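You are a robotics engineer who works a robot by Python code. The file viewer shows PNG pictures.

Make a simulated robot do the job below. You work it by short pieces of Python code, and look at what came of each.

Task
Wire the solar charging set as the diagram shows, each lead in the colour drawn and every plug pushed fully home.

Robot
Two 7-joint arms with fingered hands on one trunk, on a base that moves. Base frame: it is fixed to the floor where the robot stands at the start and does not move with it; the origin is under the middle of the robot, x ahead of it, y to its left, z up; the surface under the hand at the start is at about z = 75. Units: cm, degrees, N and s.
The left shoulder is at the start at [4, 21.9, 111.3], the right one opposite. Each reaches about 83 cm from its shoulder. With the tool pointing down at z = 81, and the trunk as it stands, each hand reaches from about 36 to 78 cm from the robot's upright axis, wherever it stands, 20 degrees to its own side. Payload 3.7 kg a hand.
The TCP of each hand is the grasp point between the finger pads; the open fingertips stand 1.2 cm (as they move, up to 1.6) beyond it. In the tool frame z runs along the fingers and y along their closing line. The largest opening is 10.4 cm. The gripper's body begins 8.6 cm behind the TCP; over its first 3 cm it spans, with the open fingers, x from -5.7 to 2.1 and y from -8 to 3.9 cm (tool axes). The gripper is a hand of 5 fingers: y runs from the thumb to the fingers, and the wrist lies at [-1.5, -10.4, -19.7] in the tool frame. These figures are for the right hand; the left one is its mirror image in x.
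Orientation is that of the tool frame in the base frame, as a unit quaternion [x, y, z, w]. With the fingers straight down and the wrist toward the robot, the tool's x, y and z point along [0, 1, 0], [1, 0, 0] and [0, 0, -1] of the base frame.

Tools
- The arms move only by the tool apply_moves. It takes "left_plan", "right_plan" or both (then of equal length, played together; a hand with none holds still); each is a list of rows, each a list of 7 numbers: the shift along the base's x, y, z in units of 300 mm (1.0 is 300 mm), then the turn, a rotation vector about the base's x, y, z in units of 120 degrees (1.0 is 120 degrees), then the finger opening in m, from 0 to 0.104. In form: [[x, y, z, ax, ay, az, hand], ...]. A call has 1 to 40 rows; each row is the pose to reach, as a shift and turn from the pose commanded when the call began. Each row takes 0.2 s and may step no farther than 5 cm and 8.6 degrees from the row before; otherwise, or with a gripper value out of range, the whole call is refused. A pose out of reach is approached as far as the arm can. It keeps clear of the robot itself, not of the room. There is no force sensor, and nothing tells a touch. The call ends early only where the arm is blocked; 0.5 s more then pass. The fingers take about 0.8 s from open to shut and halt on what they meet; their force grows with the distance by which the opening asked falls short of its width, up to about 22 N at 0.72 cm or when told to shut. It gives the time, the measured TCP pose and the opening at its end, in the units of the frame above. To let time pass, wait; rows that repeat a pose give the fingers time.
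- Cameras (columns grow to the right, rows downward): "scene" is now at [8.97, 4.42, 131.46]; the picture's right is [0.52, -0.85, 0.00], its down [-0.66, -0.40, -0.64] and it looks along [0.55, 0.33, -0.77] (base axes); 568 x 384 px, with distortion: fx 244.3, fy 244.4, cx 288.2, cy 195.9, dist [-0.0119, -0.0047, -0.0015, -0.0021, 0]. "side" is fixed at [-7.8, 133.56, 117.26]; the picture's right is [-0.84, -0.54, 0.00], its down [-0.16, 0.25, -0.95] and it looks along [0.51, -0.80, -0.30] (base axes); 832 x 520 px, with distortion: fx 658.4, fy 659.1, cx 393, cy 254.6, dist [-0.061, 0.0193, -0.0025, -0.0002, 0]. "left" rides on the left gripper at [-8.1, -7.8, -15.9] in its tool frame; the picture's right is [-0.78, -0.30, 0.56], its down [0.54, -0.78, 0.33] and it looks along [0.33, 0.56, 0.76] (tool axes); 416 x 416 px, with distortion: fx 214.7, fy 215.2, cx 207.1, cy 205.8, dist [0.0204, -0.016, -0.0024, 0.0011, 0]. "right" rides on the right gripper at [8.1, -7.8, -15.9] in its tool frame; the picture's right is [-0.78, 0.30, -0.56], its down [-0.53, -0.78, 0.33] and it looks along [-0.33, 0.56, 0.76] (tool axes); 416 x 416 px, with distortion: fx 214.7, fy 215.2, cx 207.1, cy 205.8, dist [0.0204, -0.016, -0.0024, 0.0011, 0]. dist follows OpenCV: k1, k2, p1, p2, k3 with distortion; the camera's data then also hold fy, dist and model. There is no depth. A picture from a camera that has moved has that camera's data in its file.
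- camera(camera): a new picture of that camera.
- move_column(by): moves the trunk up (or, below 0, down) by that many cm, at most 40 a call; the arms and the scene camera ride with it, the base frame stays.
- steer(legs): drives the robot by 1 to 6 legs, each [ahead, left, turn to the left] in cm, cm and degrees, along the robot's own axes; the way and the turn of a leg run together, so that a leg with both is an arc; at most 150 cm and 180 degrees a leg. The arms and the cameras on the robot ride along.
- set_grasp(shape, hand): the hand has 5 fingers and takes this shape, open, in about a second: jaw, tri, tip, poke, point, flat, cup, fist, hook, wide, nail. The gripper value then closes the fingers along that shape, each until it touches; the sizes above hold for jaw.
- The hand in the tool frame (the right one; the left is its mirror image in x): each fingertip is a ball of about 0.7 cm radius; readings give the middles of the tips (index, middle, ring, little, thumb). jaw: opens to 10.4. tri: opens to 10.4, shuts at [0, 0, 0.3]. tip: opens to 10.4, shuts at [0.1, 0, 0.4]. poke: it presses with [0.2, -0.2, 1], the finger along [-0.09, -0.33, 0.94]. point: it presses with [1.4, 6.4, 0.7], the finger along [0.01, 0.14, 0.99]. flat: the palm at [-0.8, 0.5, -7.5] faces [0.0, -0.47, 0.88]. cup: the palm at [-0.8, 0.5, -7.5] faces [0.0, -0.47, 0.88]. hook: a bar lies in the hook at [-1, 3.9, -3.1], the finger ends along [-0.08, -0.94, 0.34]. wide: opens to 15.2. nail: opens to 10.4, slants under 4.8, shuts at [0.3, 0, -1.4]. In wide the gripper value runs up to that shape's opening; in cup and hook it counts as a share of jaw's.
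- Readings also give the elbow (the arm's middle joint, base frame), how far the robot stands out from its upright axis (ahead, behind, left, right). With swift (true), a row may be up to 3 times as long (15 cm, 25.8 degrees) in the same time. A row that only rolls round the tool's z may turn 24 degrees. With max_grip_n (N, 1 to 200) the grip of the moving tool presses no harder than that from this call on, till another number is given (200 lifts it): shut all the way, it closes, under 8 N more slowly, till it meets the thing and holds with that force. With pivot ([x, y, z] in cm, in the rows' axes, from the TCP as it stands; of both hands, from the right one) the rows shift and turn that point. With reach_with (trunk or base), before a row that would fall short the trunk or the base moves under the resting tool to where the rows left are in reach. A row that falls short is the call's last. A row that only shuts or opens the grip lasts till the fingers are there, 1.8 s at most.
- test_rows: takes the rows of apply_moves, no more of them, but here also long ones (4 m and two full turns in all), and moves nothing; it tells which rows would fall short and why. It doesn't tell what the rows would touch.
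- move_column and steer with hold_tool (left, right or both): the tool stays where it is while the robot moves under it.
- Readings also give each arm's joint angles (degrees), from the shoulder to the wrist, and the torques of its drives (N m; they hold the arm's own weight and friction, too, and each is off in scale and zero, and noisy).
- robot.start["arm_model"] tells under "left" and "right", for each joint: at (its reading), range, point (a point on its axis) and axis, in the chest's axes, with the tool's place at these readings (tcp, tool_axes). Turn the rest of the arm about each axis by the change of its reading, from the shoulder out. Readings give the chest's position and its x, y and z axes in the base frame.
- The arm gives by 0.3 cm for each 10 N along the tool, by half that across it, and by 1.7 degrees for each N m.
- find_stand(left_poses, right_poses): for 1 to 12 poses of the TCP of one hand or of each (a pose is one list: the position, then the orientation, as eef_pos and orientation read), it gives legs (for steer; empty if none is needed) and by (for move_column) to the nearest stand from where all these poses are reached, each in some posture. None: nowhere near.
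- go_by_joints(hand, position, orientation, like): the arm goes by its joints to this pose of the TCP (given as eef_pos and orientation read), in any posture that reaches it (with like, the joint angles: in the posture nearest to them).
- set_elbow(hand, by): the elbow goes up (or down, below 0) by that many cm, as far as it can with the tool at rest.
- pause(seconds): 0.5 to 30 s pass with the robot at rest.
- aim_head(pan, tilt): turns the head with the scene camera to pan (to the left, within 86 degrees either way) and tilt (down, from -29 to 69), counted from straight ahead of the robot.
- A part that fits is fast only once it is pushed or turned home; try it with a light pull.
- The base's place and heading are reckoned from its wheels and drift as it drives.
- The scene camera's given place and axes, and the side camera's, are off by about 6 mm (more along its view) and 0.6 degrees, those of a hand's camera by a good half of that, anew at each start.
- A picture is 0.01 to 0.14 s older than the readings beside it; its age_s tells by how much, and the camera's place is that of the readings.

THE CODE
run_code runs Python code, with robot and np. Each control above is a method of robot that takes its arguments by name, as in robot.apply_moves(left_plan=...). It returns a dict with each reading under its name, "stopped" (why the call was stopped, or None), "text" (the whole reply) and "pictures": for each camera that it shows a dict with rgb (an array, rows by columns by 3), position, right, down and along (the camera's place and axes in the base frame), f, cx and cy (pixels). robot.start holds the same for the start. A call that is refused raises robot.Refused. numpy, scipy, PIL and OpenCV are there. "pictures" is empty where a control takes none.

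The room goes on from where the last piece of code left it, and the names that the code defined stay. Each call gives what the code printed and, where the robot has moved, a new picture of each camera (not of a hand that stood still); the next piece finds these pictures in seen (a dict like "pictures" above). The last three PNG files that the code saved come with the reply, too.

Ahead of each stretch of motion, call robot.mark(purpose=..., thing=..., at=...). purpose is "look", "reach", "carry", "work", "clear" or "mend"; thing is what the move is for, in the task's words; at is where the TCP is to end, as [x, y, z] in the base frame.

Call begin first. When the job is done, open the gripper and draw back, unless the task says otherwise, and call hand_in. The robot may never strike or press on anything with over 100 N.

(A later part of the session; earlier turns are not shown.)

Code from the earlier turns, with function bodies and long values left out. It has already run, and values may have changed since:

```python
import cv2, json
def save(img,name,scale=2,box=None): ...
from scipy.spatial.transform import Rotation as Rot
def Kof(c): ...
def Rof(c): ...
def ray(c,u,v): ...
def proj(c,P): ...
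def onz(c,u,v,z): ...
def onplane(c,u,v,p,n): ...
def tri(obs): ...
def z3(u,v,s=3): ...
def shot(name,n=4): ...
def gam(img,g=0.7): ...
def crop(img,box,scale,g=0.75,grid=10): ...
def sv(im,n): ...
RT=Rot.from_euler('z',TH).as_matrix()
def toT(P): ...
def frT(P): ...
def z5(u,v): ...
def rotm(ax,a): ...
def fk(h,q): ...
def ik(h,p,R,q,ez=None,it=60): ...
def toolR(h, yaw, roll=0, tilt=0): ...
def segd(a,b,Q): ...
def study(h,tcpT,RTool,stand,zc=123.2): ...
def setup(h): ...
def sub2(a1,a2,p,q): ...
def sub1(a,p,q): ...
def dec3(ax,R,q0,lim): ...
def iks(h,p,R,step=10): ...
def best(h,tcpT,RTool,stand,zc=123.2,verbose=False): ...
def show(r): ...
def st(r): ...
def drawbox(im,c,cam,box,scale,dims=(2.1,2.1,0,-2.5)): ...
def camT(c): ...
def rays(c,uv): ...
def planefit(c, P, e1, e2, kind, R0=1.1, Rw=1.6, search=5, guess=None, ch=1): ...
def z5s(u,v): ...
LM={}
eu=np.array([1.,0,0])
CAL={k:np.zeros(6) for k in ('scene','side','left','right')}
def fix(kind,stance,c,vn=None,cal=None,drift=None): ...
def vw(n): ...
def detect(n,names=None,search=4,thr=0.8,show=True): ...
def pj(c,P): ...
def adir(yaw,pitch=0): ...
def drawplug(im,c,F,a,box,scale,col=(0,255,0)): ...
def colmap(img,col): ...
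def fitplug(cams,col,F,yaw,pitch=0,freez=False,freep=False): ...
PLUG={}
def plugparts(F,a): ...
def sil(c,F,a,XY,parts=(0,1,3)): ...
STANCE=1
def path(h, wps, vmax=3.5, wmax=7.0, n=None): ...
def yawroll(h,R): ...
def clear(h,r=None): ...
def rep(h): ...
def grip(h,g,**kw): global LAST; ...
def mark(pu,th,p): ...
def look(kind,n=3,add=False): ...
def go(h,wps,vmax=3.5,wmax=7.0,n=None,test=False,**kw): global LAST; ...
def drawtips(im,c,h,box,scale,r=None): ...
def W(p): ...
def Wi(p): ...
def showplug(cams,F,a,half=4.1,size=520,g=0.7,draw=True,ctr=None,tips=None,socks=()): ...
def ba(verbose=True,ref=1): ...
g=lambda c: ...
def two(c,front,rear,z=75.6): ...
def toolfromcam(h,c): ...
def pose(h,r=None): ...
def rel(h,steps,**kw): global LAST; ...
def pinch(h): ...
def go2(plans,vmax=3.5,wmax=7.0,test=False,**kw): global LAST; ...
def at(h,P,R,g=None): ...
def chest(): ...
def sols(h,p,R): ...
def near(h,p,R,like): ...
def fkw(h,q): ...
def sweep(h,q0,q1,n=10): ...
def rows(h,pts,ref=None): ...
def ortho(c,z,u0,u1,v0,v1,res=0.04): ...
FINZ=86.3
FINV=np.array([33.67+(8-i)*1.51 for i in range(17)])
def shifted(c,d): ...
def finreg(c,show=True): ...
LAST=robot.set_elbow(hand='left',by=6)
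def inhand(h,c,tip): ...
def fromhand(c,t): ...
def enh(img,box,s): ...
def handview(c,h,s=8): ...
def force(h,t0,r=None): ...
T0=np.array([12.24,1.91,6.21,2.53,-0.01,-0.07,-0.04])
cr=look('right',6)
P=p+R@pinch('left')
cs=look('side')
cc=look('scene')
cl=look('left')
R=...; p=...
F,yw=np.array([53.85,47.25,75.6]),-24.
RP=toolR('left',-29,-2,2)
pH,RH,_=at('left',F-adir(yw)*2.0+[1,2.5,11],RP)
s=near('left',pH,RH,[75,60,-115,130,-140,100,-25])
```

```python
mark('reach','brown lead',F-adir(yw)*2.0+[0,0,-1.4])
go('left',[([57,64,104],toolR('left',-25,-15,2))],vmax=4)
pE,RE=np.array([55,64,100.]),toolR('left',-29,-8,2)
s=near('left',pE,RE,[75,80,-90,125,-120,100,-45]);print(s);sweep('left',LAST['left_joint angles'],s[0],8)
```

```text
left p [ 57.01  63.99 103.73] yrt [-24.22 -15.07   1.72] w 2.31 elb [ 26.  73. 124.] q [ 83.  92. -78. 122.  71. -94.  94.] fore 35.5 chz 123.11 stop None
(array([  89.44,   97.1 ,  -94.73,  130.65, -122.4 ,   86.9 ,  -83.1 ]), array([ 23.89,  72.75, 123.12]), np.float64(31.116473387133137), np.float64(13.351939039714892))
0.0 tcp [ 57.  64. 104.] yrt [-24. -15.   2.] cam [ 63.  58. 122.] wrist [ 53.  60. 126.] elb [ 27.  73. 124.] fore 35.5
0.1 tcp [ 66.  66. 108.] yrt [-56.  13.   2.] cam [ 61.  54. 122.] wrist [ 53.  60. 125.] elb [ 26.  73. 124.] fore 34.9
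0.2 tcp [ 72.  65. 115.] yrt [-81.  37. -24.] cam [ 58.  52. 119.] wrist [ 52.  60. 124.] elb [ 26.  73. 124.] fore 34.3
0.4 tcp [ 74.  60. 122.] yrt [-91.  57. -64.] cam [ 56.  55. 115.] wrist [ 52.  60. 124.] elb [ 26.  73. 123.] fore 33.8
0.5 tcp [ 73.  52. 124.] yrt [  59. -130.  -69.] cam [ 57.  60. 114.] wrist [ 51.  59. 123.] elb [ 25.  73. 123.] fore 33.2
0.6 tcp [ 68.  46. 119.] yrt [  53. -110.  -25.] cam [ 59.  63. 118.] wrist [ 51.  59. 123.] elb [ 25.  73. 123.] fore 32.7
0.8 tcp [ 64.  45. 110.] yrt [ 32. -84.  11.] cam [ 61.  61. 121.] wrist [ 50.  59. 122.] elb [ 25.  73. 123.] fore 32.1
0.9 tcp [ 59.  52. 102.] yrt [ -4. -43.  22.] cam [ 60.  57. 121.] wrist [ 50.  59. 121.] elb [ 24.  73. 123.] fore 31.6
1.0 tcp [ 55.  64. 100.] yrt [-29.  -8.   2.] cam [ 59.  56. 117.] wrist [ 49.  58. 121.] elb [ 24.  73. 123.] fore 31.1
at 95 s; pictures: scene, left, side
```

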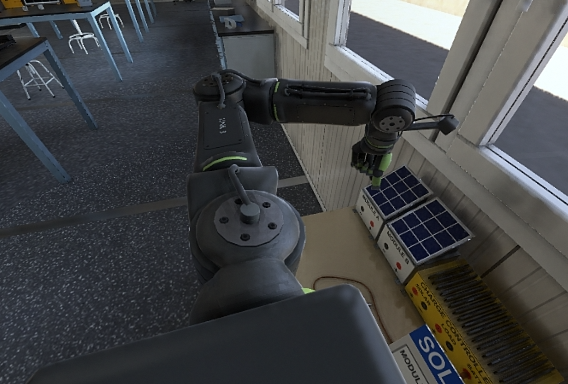

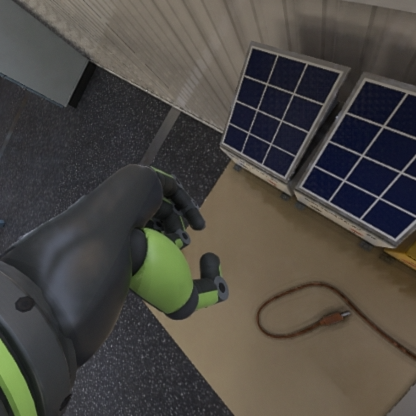

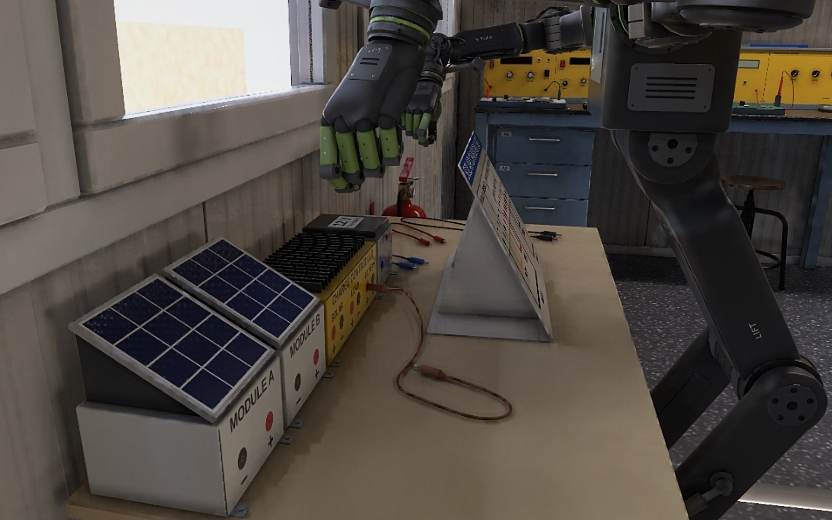

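```python
n=look('left',add=True);detect(n,search=6,thr=0.9)
def byj(h,p,R,like):
    global LAST
    LAST=robot.go_by_joints(hand=h,position=[float(x) for x in frT(p)],orientation=[float(x) for x in Rot.from_matrix(RT@R).as_quat()],like=[float(x) for x in like]);rep(h)
byj('left',pE,RE,s[0])
w1=at('left',F-adir(yw)*2.0+[1,3,9],RP);w2=at('left',F-adir(yw)*2.0+[0,0.3,2.5],RP,2.2)
go('left',[w1,w2],test=True)
```

```text
left6
pA11:0.98[ 0.4 -0.4] pA12:0.98[ 0.4 -0.4] pA13:0.98[ 0.3 -0.4] pA21:0.98[ 0.3 -0.4] pA22:0.99[ 0.3 -0.5] pA23:0.99[ 0.3 -0.6] pB11:0.98[-0.2 -0.6] pB12:0.99[-0.1 -0.8] pB13:0.99[-0.  -0.9] pB23:0.99[-0.2 -1.1] 
left p [54.97 63.89 99.92] yrt [-28.62  -8.27   1.84] w 2.31 elb [ 24.  73. 124.] q [  73.   97.  -79.  131. -121.   86.  -82.] fore 31.0 chz 122.95 stop None
NOT MOVED 10 every row is in reach
left fingertips at the last pose, as now bent (base frame): [[30.7, 66.0, 78.1], [29.2, 64.0, 81.4], [27.6, 63.9, 82.2], [26.4, 64.0, 82.8], [30.2, 62.3, 78.3]]
at 101 s; pictures: scene, left, side
```

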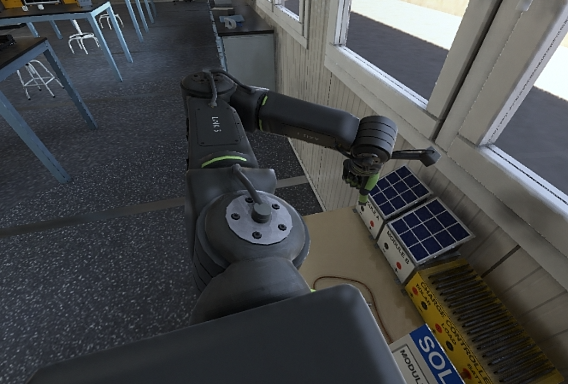

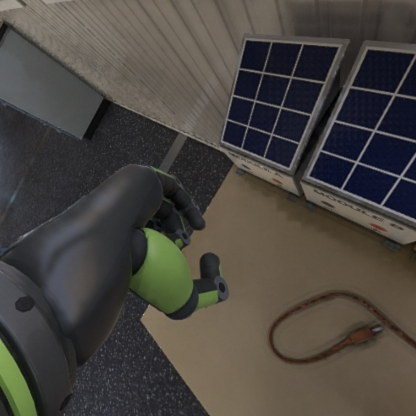

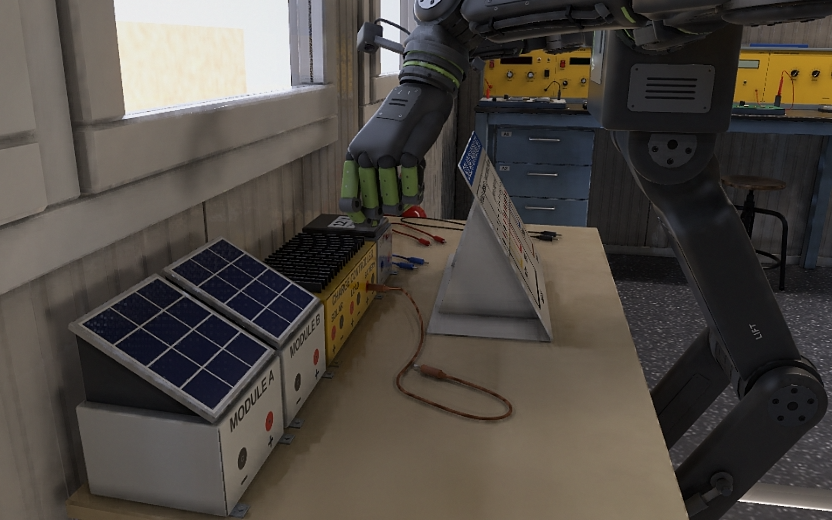

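```python
n=look('left',add=True);detect(n,search=6,thr=0.9);ba(False);print(CAL['left'],LM['C+'],LM['T+'])
cs=look('side');PLUG['b2']=fitplug([vw('left6'),vw(n)],'brown',F,yw);print(PLUG['b2'])
F,yw=PLUG['b2'][:2]
w1=at('left',F-adir(yw)*2.0+[1,3,9],RP);w2=at('left',F-adir(yw)*2.0+[0,0.3,2.5],RP,2.2)
go('left',[w1,w2],vmax=3)
cl=look('left');cs=look('side');sv(showplug([cl,cs],F,adir(yw),half=6,size=700,tips='left'),'a.png')
```

```text
left7
A-:0.88[-0.4 -0.1] A+:0.86[-0.2  0.1] B-:0.92[-0.5 -0.1] B+:0.91[-0.5 -0.3] pA11:0.98[-0.4  0.4] pA12:0.98[-0.4  0.3] pA13:0.98[-0.3  0.2] pA21:0.98[-0.5  0.4] pA22:0.98[-0.5  0.3] pA23:0.98[-0.4  0.2] pB12:0.98[-1.  0.] pB13:0.98[-0.7 -0.1] 
[ 0.15 -0.13  0.12 -0.38 -0.03  0.27] [66.85 26.05 78.86] [66.79  8.9  78.87]
(array([53.83, 47.18, 75.6 ]), np.float64(-23.205147560266926), 0, np.float64(0.9290373275370147))
left p [51.77 48.33 76.69] yrt [-28.9   -1.97   2.27] w 2.31 elb [ 39.  67. 109.] q [  45.   57. -101.  124. -164.   95.  -35.] fore 7.5 chz 122.97 stop None
at 104 s; pictures: scene, left, side, a.png
```

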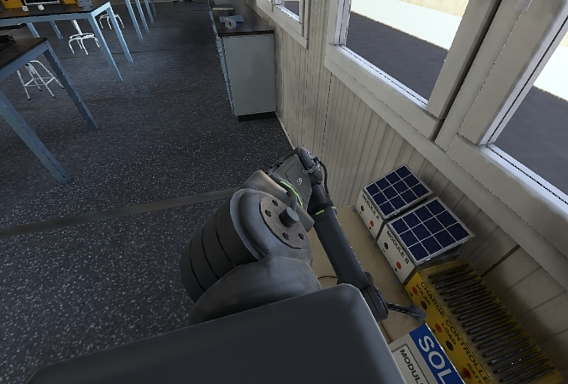

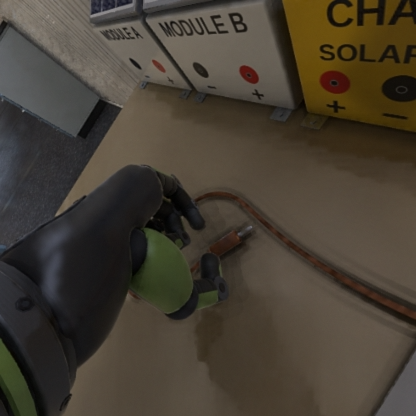

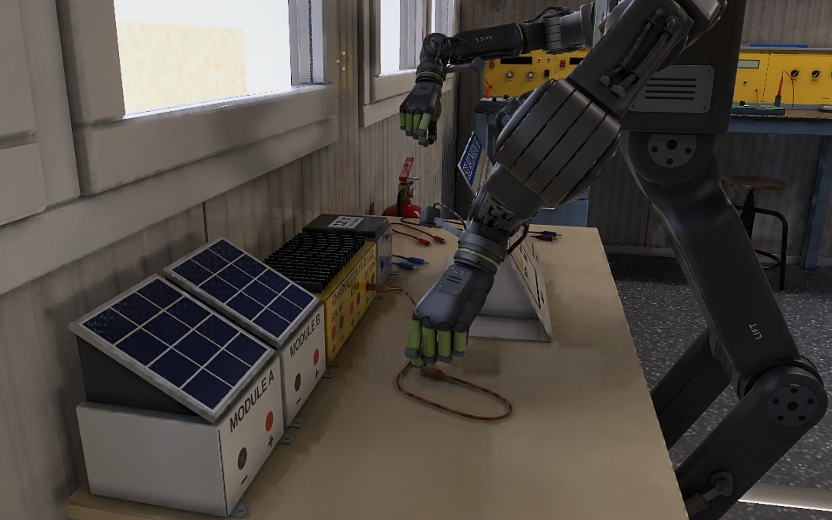

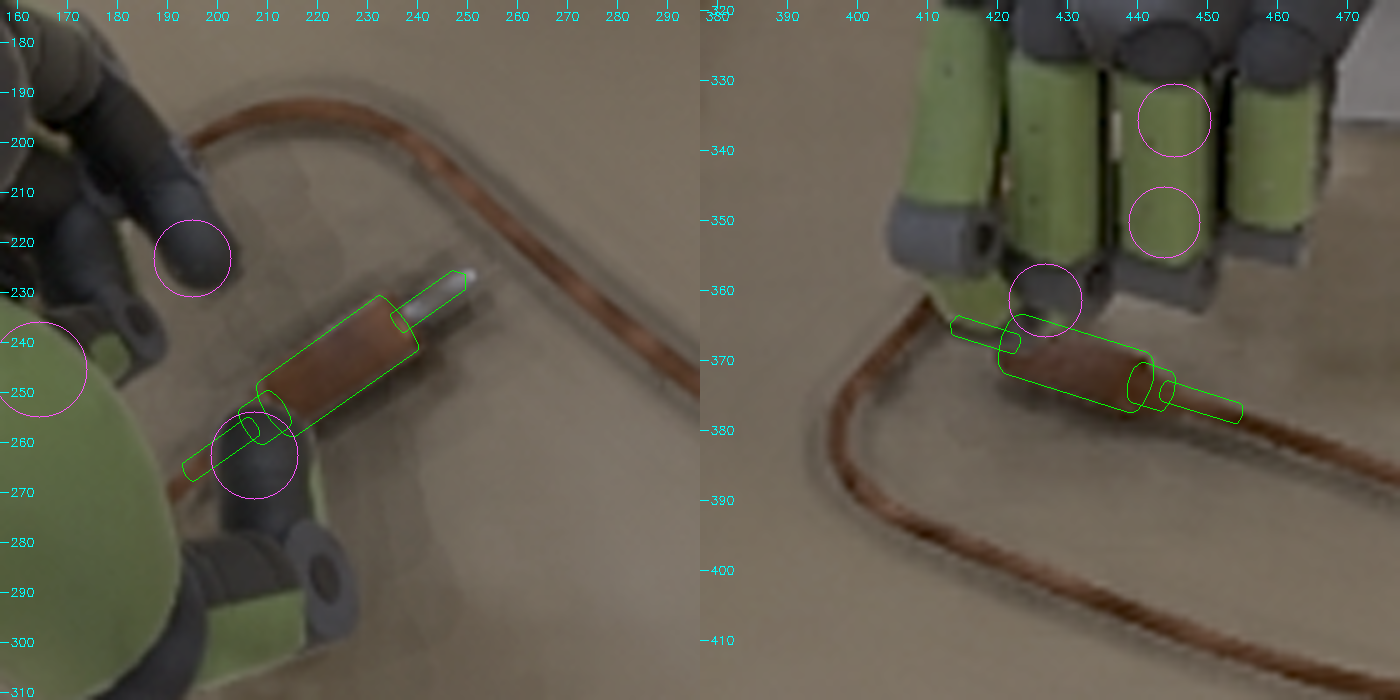

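```python
def setfins():
    global FINZ,FINV
    FINZ=LM['C+'][2]+7.35;FINV=np.array([(LM['C+'][1]+LM['S-'][1])/2+(8-i)*1.51 for i in range(17)])
setfins();ZP=LM['C+'][2]-3.38;print(ZP,finreg(vw('left3')))
ZT=74.13
def lookp(h,n=3):
    c=camT(shot(h,n));p,R=toolfromcam(h,c);return fix(h,STANCE,c),p,R
def pick(h,F,yw,R1,p,back=1.9,z=None,side=0.0):
    # F in the corrected frame, p the tool's place read with the same picture
    tp=Wi(F-adir(yw)*back)-R1@(pinch(h)+[0,side,0]);tp[2]=ZT if z is None else z
    p0,R0=pose(h);tp=tp+(p0-p)
    go(h,[(np.r_[tp[:2],min(p0[2],tp[2]+1.6)],R1),(tp,R1)],vmax=0.9);print('   tq',LAST[h+'_joint torques']);return tp
def shut(h,lift=3.0,f=5):
    rel(h,[(0,0,0,0.0)],max_grip_n=f);c=look(h)
    rel(h,[(0,0,z) for z in np.r_[np.arange(.6,lift-.3,.8),lift]]);return c
LAST=robot.set_elbow(hand='left',by=4);rep('left')
cl,p,R=lookp('left');F=onz(cl,237.8,235.0,ZP);F2,yw2,_,sc_=fitplug([cl],'brown',F,yw);print(F,F2,yw2,sc_)
sv(showplug([cl],F2,adir(yw2),half=4,size=600),'a.png')
```

```text
fins 9 of 9 dv 0.022 dz -0.081 rms 0.017
75.48140076422693 [ 0.    0.02 -0.08]
left p [51.82 48.27 76.7 ] yrt [-28.89  -1.94   2.37] w 2.31 elb [ 44.  65. 113.] q [  66.   52. -126.  124. -157.   90.  -21.] fore 7.4 chz 122.84 stop None
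[54.05 47.1  75.48] [53.91 46.76 75.48] -35.78658131886919 0.7560100051825707
at 105 s; pictures: scene, side, a.png
```

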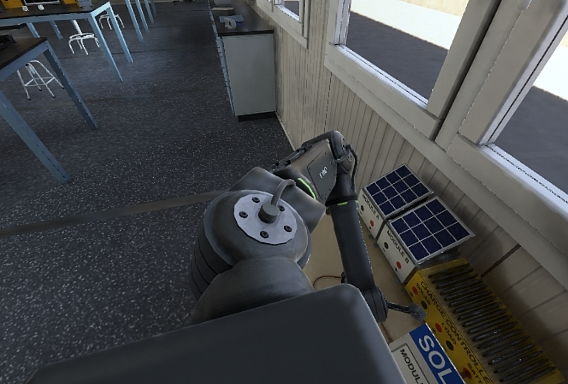

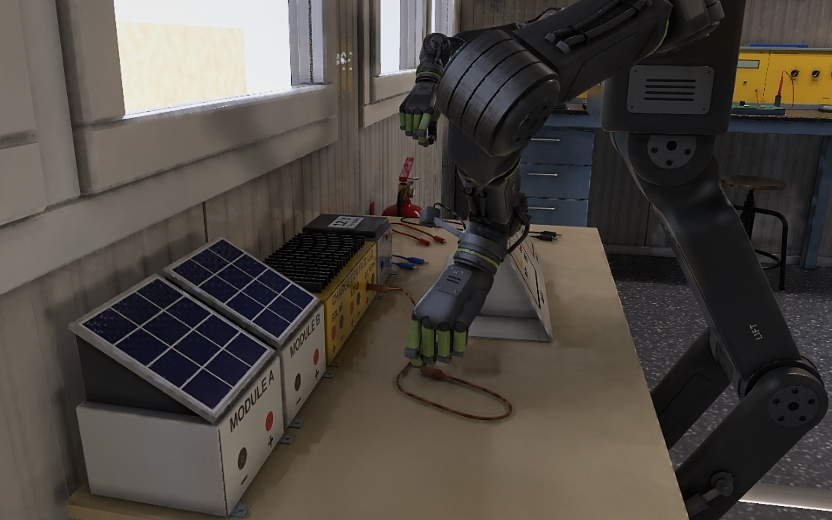

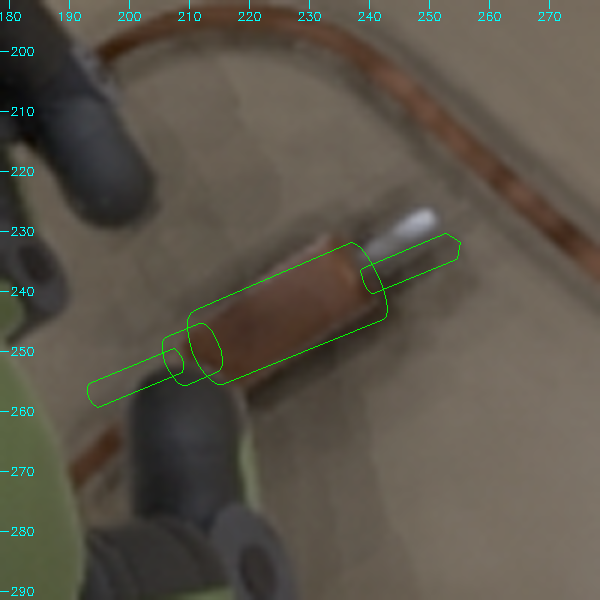

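```python
RP=toolR('left',-27.5,-1.5,2)
pick('left',F,-24,RP,p)
c0=look('left')
mark('carry','brown lead',LM['T+']+[-4,0,0])
c1=shut('left');cl=look('left')
sv(np.hstack([handview(c,'left',7) for c in (c0,c1,cl)]),'a.png')
```

```text
left p [52.15 47.85 74.23] yrt [-27.66  -1.41   1.91] w 2.35 elb [ 45.  64. 111.] q [  63.   48. -126.  118. -156.   89.  -20.] fore 6.2 chz 122.84 stop None
   tq [7.71, 3.08, 3.19, 2.21, -0.08, 0.01, -0.08]
left p [52.22 47.88 74.28] yrt [-27.64  -1.3    1.97] w 0.93 elb [ 45.  64. 111.] q [  63.   48. -126.  118. -156.   89.  -20.] fore 6.2 chz 122.84 stop None
   tips [-0.37, 0.68, -1.5] [-0.19, -1.87, -1.49] tq [7.84, 3.74, 2.77, 2.89, 0.22, -0.27, -0.21] t 107.7
left p [52.1  47.97 77.01] yrt [-27.58  -1.42   1.83] w 0.62 elb [ 45.  64. 113.] q [  66.   50. -125.  124. -155.   92.  -21.] fore 6.7 chz 122.83 stop None
   tips [-0.42, 0.78, -1.22] [-0.36, -1.48, -1.48] tq [8.7, 3.43, 3.57, 2.34, -0.27, 0.44, -0.03] t 109.0
at 109 s; pictures: scene, left, side, a.png
```

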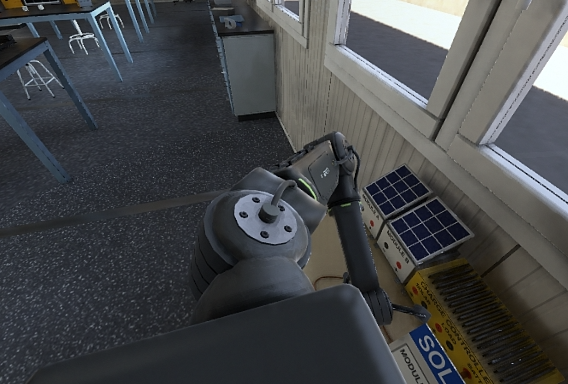

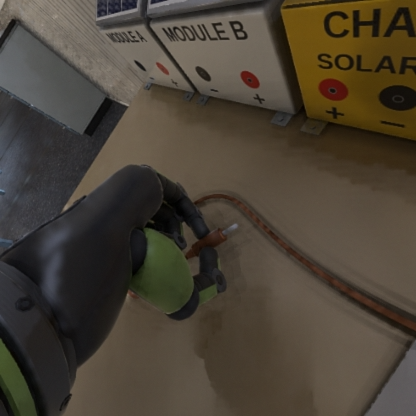

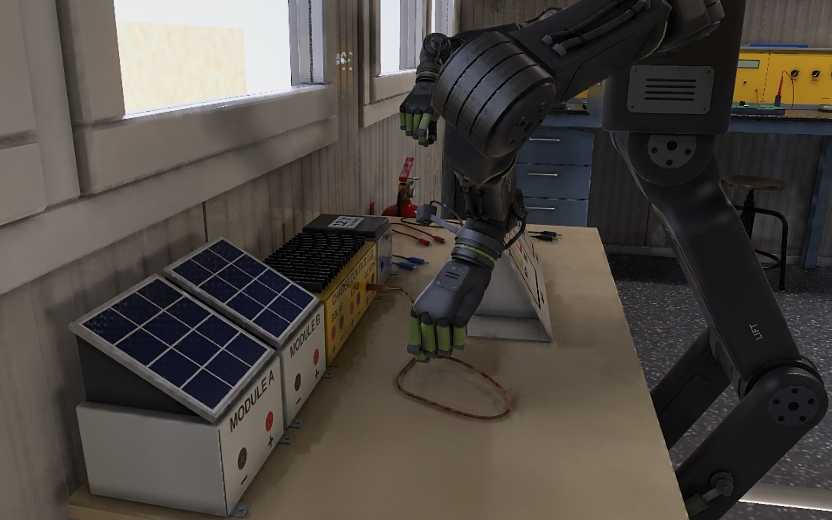

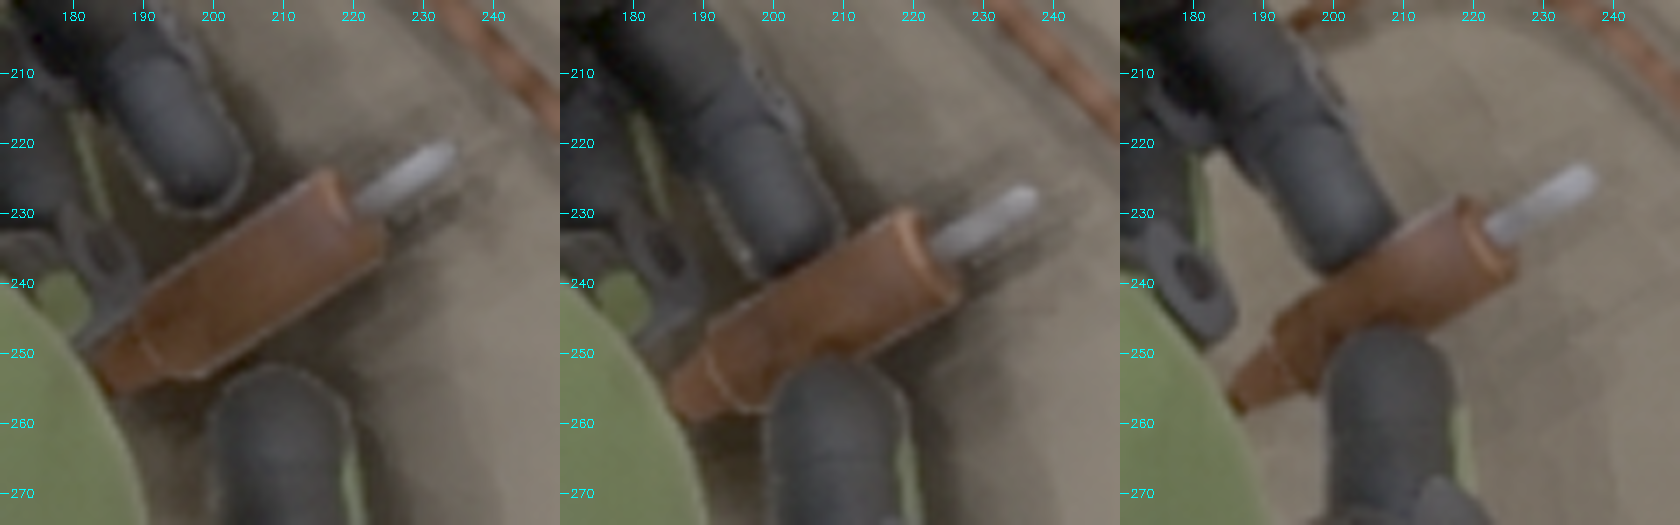

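```python
go('left',[at('left',[58,48,82],toolR('left',-12,-14,2)),at('left',[61.5,41,85],toolR('left',0,-28,2)),at('left',[61.8,28,86],toolR('left',0,-30,2))],vmax=3,wmax=6)
cl=look('left');cs=look('side');d=finreg(cl);cl=shifted(cl,d);p,R=pose('left');P=p+R@pinch('left')+d
sv(showplug([cl,cs],P+eu*1.95,eu,half=4,size=750),'a.png')
```

```text
left p [61.52 26.97 84.86] yrt [  0.9  -29.71   1.61] w 0.67 elb [ 53.  56. 114.] q [  73.   30. -100.  108. -113.   84.   -8.] fore 9.6 chz 123.0 stop None
fins 10 of 10 dv -0.099 dz -0.089 rms 0.009
at 112 s; pictures: scene, left, side, a.png
```

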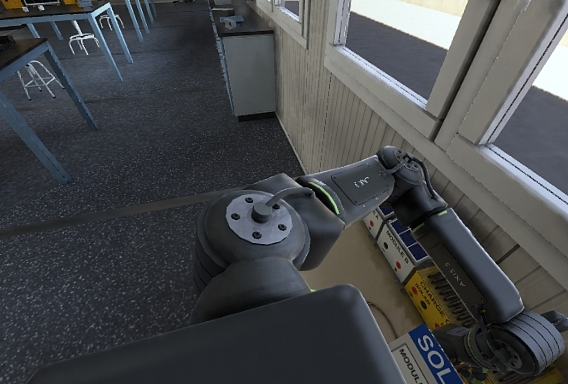

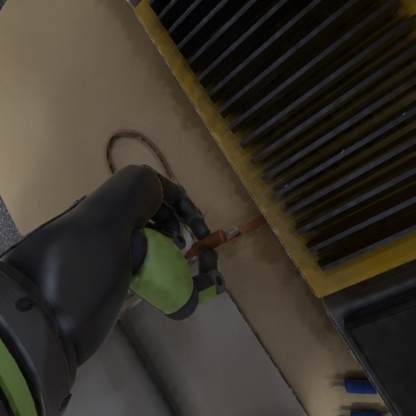

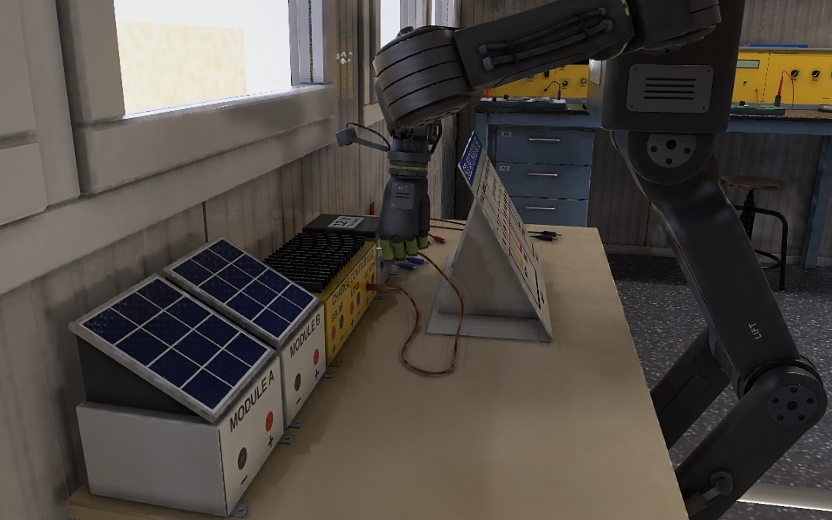

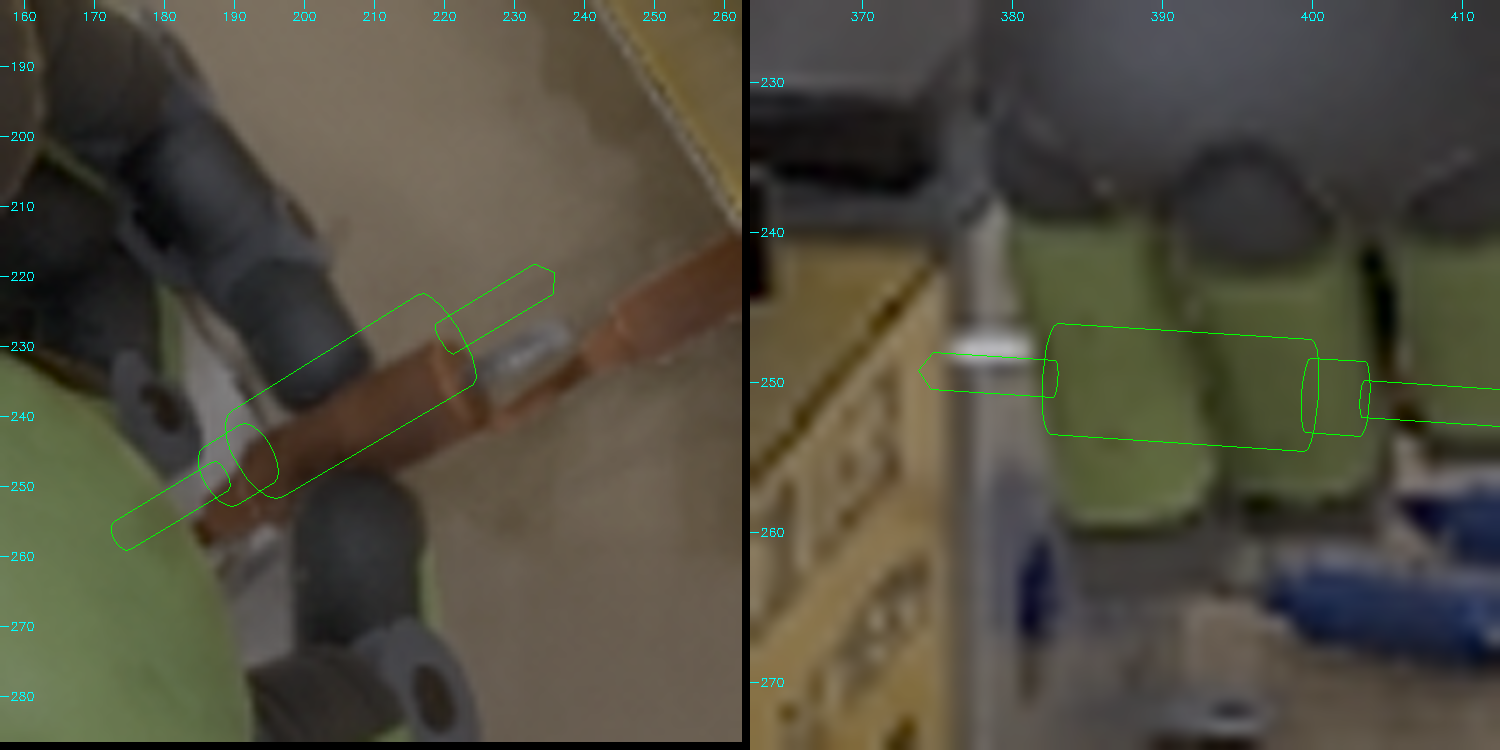

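```python
tip,e=tri([(cl,237.3,228),(cs,375.3,247.7)]);print(tip,e,P)
rear=onz(cl,186,256.5,tip[2]);print(rear,np.linalg.norm(tip-rear),np.degrees(np.arctan2(*(tip-rear)[1::-1])))
TIPC=inhand('left',cl,tip)
RL=toolR('left',3,-28,2)
go('left',[at('left',[62.2,15,84],RL),at('left',[62.3,9.6,81.5],RL)],vmax=3,max_grip_n=8)
cl=look('left');cs=look('side');cr=look('right');tip=fromhand(cl,TIPC);print(tip)
sv(showplug([cl,cs,cr],tip-eu*1.5,eu,half=4,size=560,socks=['T+']),'a.png')
sv(np.vstack([ortho(c,85.8,65,75,2,24,0.025) for c in (cl,vw('v1_right'))]),'b.png')
```

```text
[65.03 27.08 86.09] [0.06 0.06] [61.75 27.68 85.99]
[59.81 27.2  86.09] 5.217443849826035 -1.285617929936775
left p [62.1   8.83 80.23] yrt [  3.85 -28.11   1.81] w 0.47 elb [ 54.  37. 109.] q [  65.   -4.  -98.   75. -116.   87.   -3.] fore 6.9 chz 123.21 stop None
[65.59  9.19 81.57]
at 114 s; pictures: scene, left, side, a.png, b.png
```

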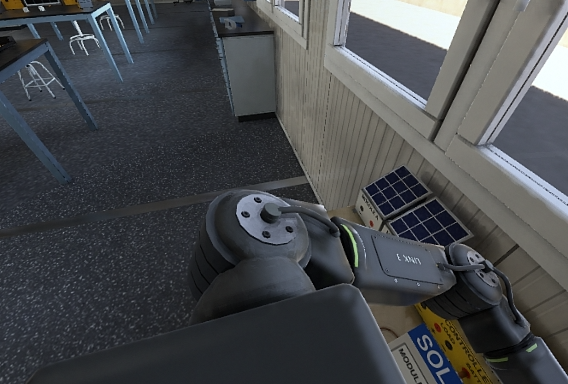

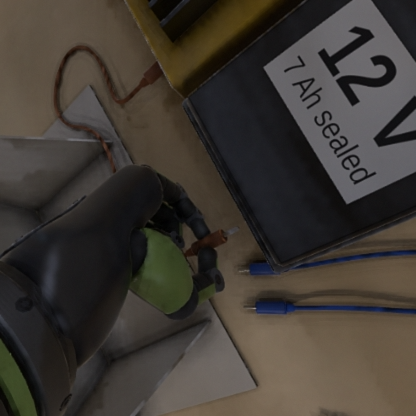

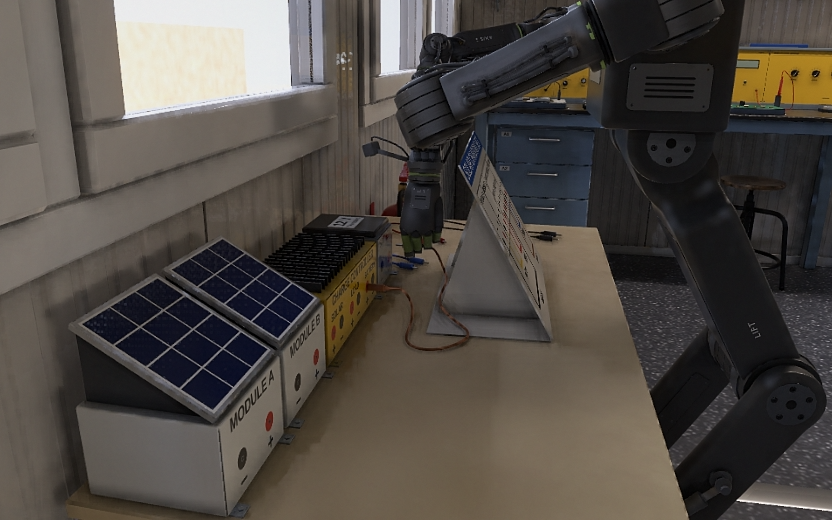

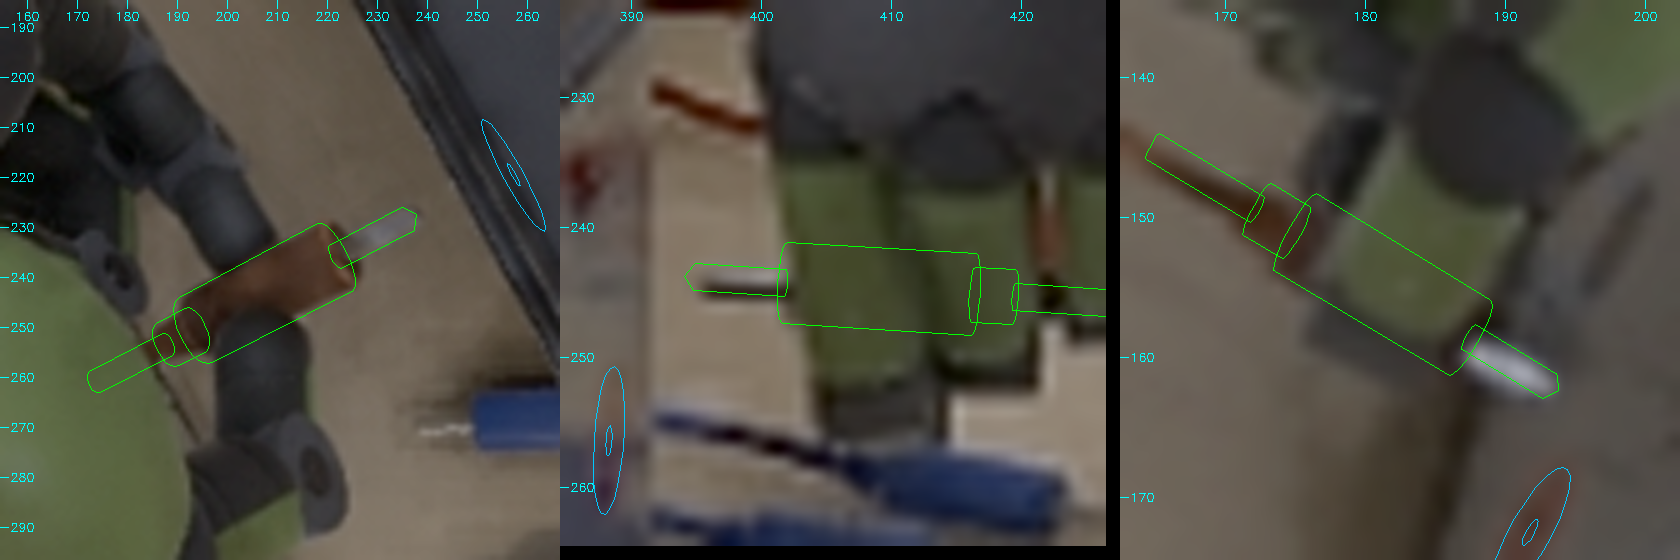

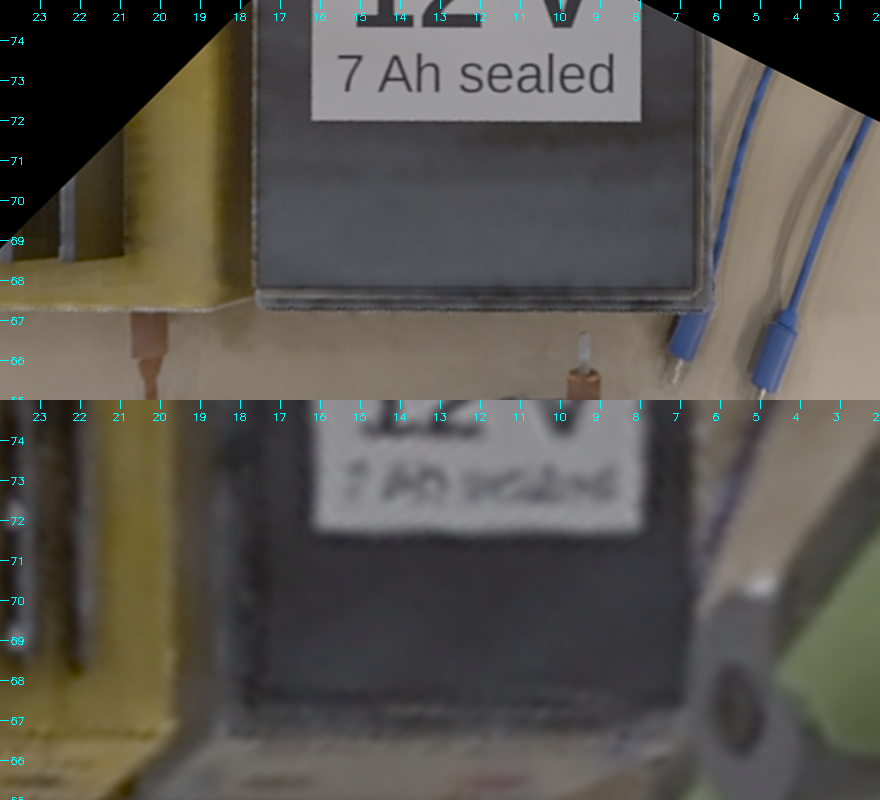

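```python
def labreg(c):
    z=LM['T+'][2]+6.93;vs=np.arange(6.9,17.1,.02);us=np.arange(72.0,72.6,.05);U,V=np.meshgrid(us+0.1,vs,indexing='ij');uv=pj(c,np.c_[U.ravel(),V.ravel(),np.full(U.size,z)]).astype(np.float32)
    im=cv2.remap(c['rgb'][...,1].astype(np.float32),uv[:,0].reshape(U.shape),uv[:,1].reshape(U.shape),cv2.INTER_LINEAR).max(0);th=(np.percentile(im,5)+np.percentile(im,70))/2;w=vs[im>th]
    ctr=(w.min()+w.max())/2;wd=w.max()-w.min();k=8.22/wd;cv=c['position'][1];d=np.array([0,(LM['T+'][1]+LM['T-'][1])/2-(cv+(ctr-cv)*k),(k-1)*(c['position'][2]-z)]);print('label',round(ctr,2),round(wd,2),d);return d
labreg(cl)
LAST=robot.set_elbow(hand='left',by=4);rep('left')
cl=look('left');cl=shifted(cl,labreg(cl)*[0,1,0]);tip=fromhand(cl,TIPC);tip[2]=81.47
mv=LM['T+']+[-0.8,0,0]-tip;print(tip,mv)
rel('left',[mv*.3,mv*.7,mv])
cl=look('left');cl=shifted(cl,labreg(cl)*[0,1,0]);tip=fromhand(cl,TIPC);print(tip,LM['T+'])
cs=look('side',6);cr=look('right',6)
sv(np.vstack([showplug([cl,cs,cr],tip-eu*1.5,eu,half=3,size=540,socks=['T+'] if dr else [],draw=dr,g=0.55,ctr=tip) for dr in (False,True)]),'a.png')
```

```text
label 12.11 8.22 [ 0.   -0.23  0.  ]
left p [62.1   8.88 80.41] yrt [  3.89 -28.06   1.95] w 0.47 elb [ 56.  36. 113.] q [  74.   -6. -109.   76. -104.   78.    1.] fore 7.7 chz 122.94 stop None
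label 12.13 8.34 [ 0.   -0.22 -0.18]
[65.59  9.02 81.47] [ 0.4  -0.12 -2.6 ]
left p [62.56  8.85 77.66] yrt [  4.05 -28.07   1.82] w 0.47 elb [ 54.  36. 110.] q [  67.   -6. -106.   70. -110.   79.   -3.] fore 6.7 chz 122.96 stop None
   tips [-0.34, 0.81, -1.35] [-0.21, -1.47, -1.51] tq [13.86, -2.76, 5.42, 1.44, -0.06, 0.02, -0.01] t 116.2
label 12.22 8.32 [ 0.   -0.31 -0.12]
[66.05  8.9  79.  ] [66.79  8.9  78.87]
at 116 s; pictures: scene, left, side, a.png
```

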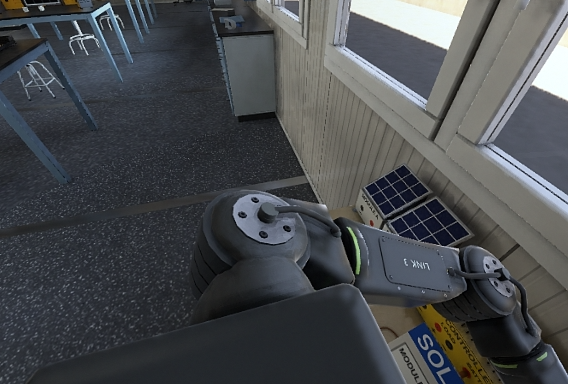

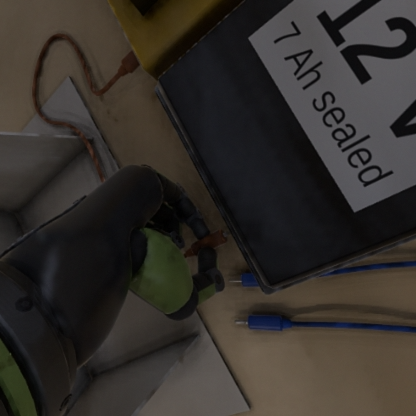

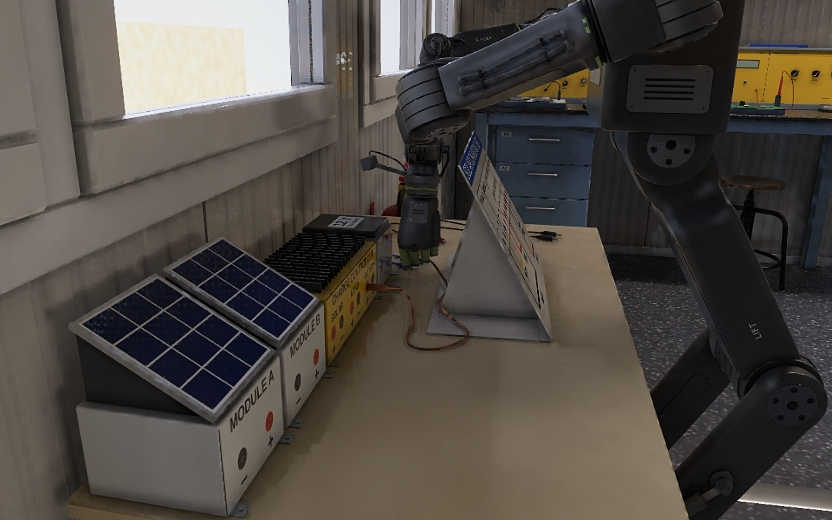

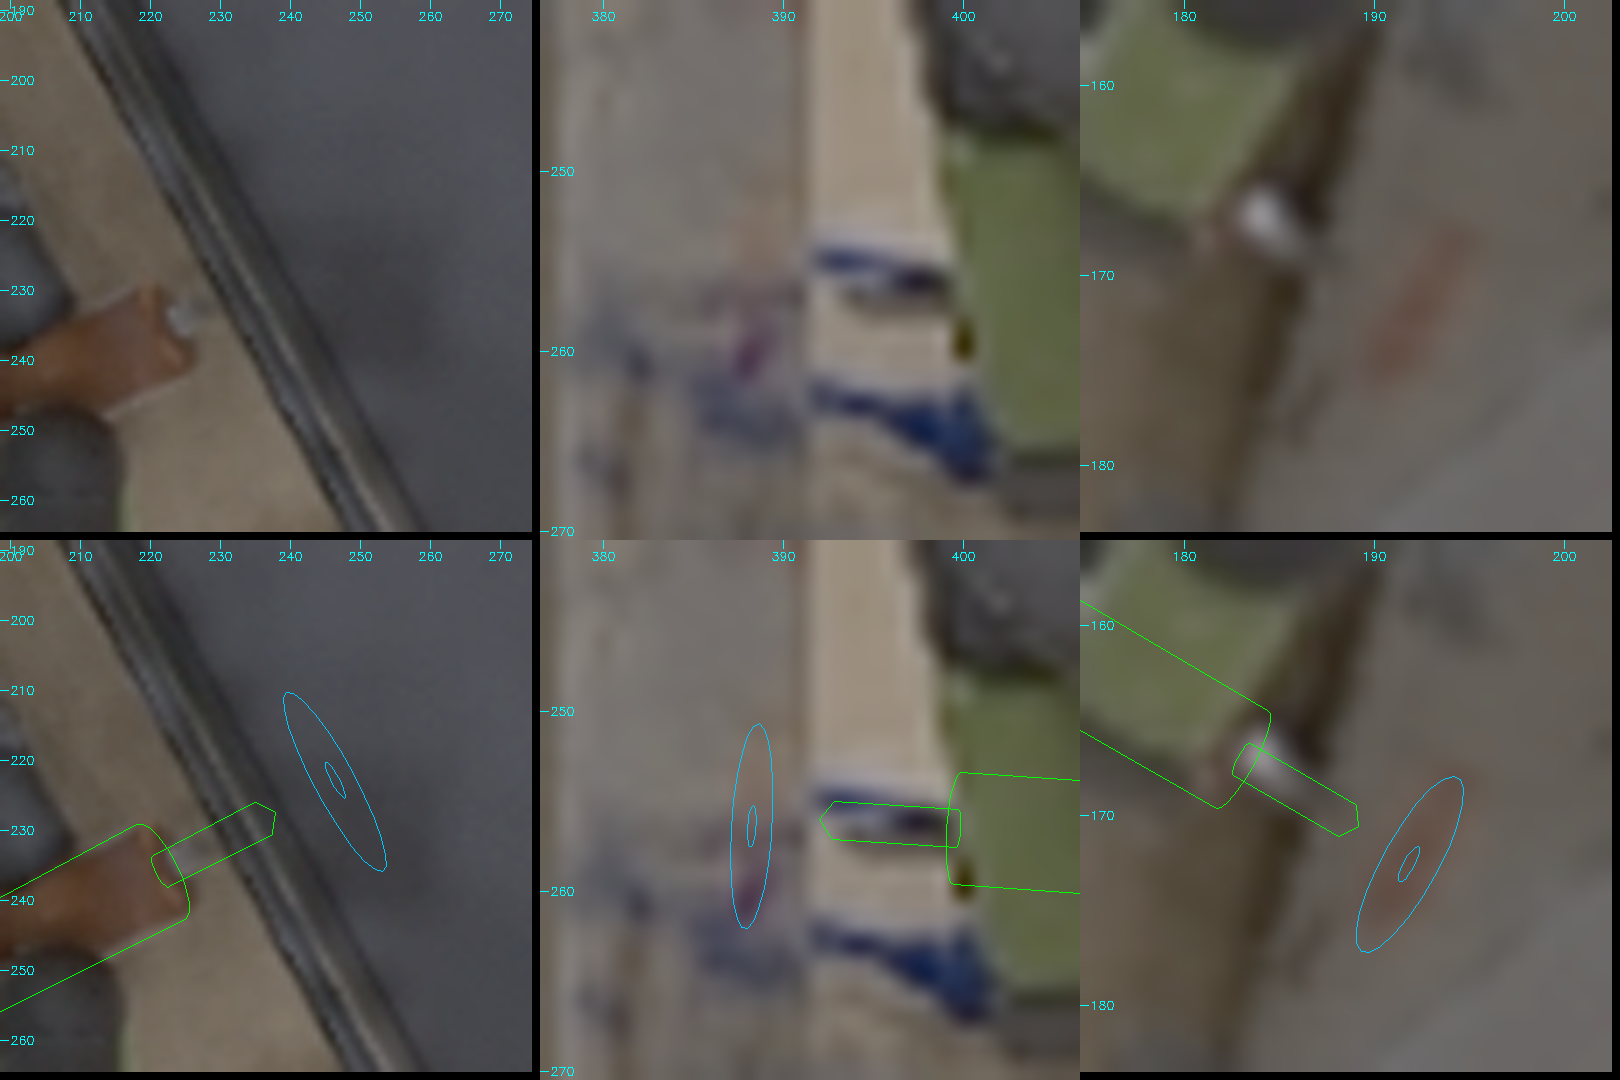

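```python
T0=np.array(LAST['left_joint torques']);c0=cl
mark('work','brown lead',pose('left')[0]+[2.4,0,0])
rel('left',[(.5,0,0),(.9,0,0),(1.2,0,0),(1.5,0,0)]);f=force('left',T0);print(f)
c1=look('left')
if f[0]<4.5:
    rel('left',[(.3,0,0),(.6,0,0),(.8,0,0)],max_grip_n=10);print(force('left',T0))
cl=look('left');cs=look('side');cr=look('right')
sv(np.hstack([handview(c,'left',7) for c in (c0,c1,cl)]),'a.png')
sv(showplug([cs,cr],tip-eu*1.5,eu,half=3,size=540,draw=False,g=0.55,ctr=tip),'b.png')
```

```text
left p [64.    8.73 77.75] yrt [  3.93 -28.09   1.81] w 0.46 elb [ 54.  36. 108.] q [  63.   -6.  -99.   67. -116.   83.   -8.] fore 6.3 chz 122.98 stop None
   tips [-0.34, 0.81, -1.35] [-0.21, -1.47, -1.51] tq [14.89, -2.4, 5.93, 1.33, -0.78, 0.05, 0.02] t 117.3
[2.08 0.14 1.4 ]
left p [64.41  8.81 77.53] yrt [  3.96 -28.16   1.67] w 0.44 elb [ 53.  36. 108.] q [  61.   -6.  -96.   65. -119.   85.  -10.] fore 5.7 chz 123.14 stop None
   tips [-0.34, 0.81, -1.35] [-0.03, -1.28, -1.54] tq [17.32, -1.92, 6.46, 0.16, -1.59, -0.35, 0.12] t 118.1
[ 6.71 -0.6   1.82]
at 118 s; pictures: scene, left, side, a.png, b.png
```

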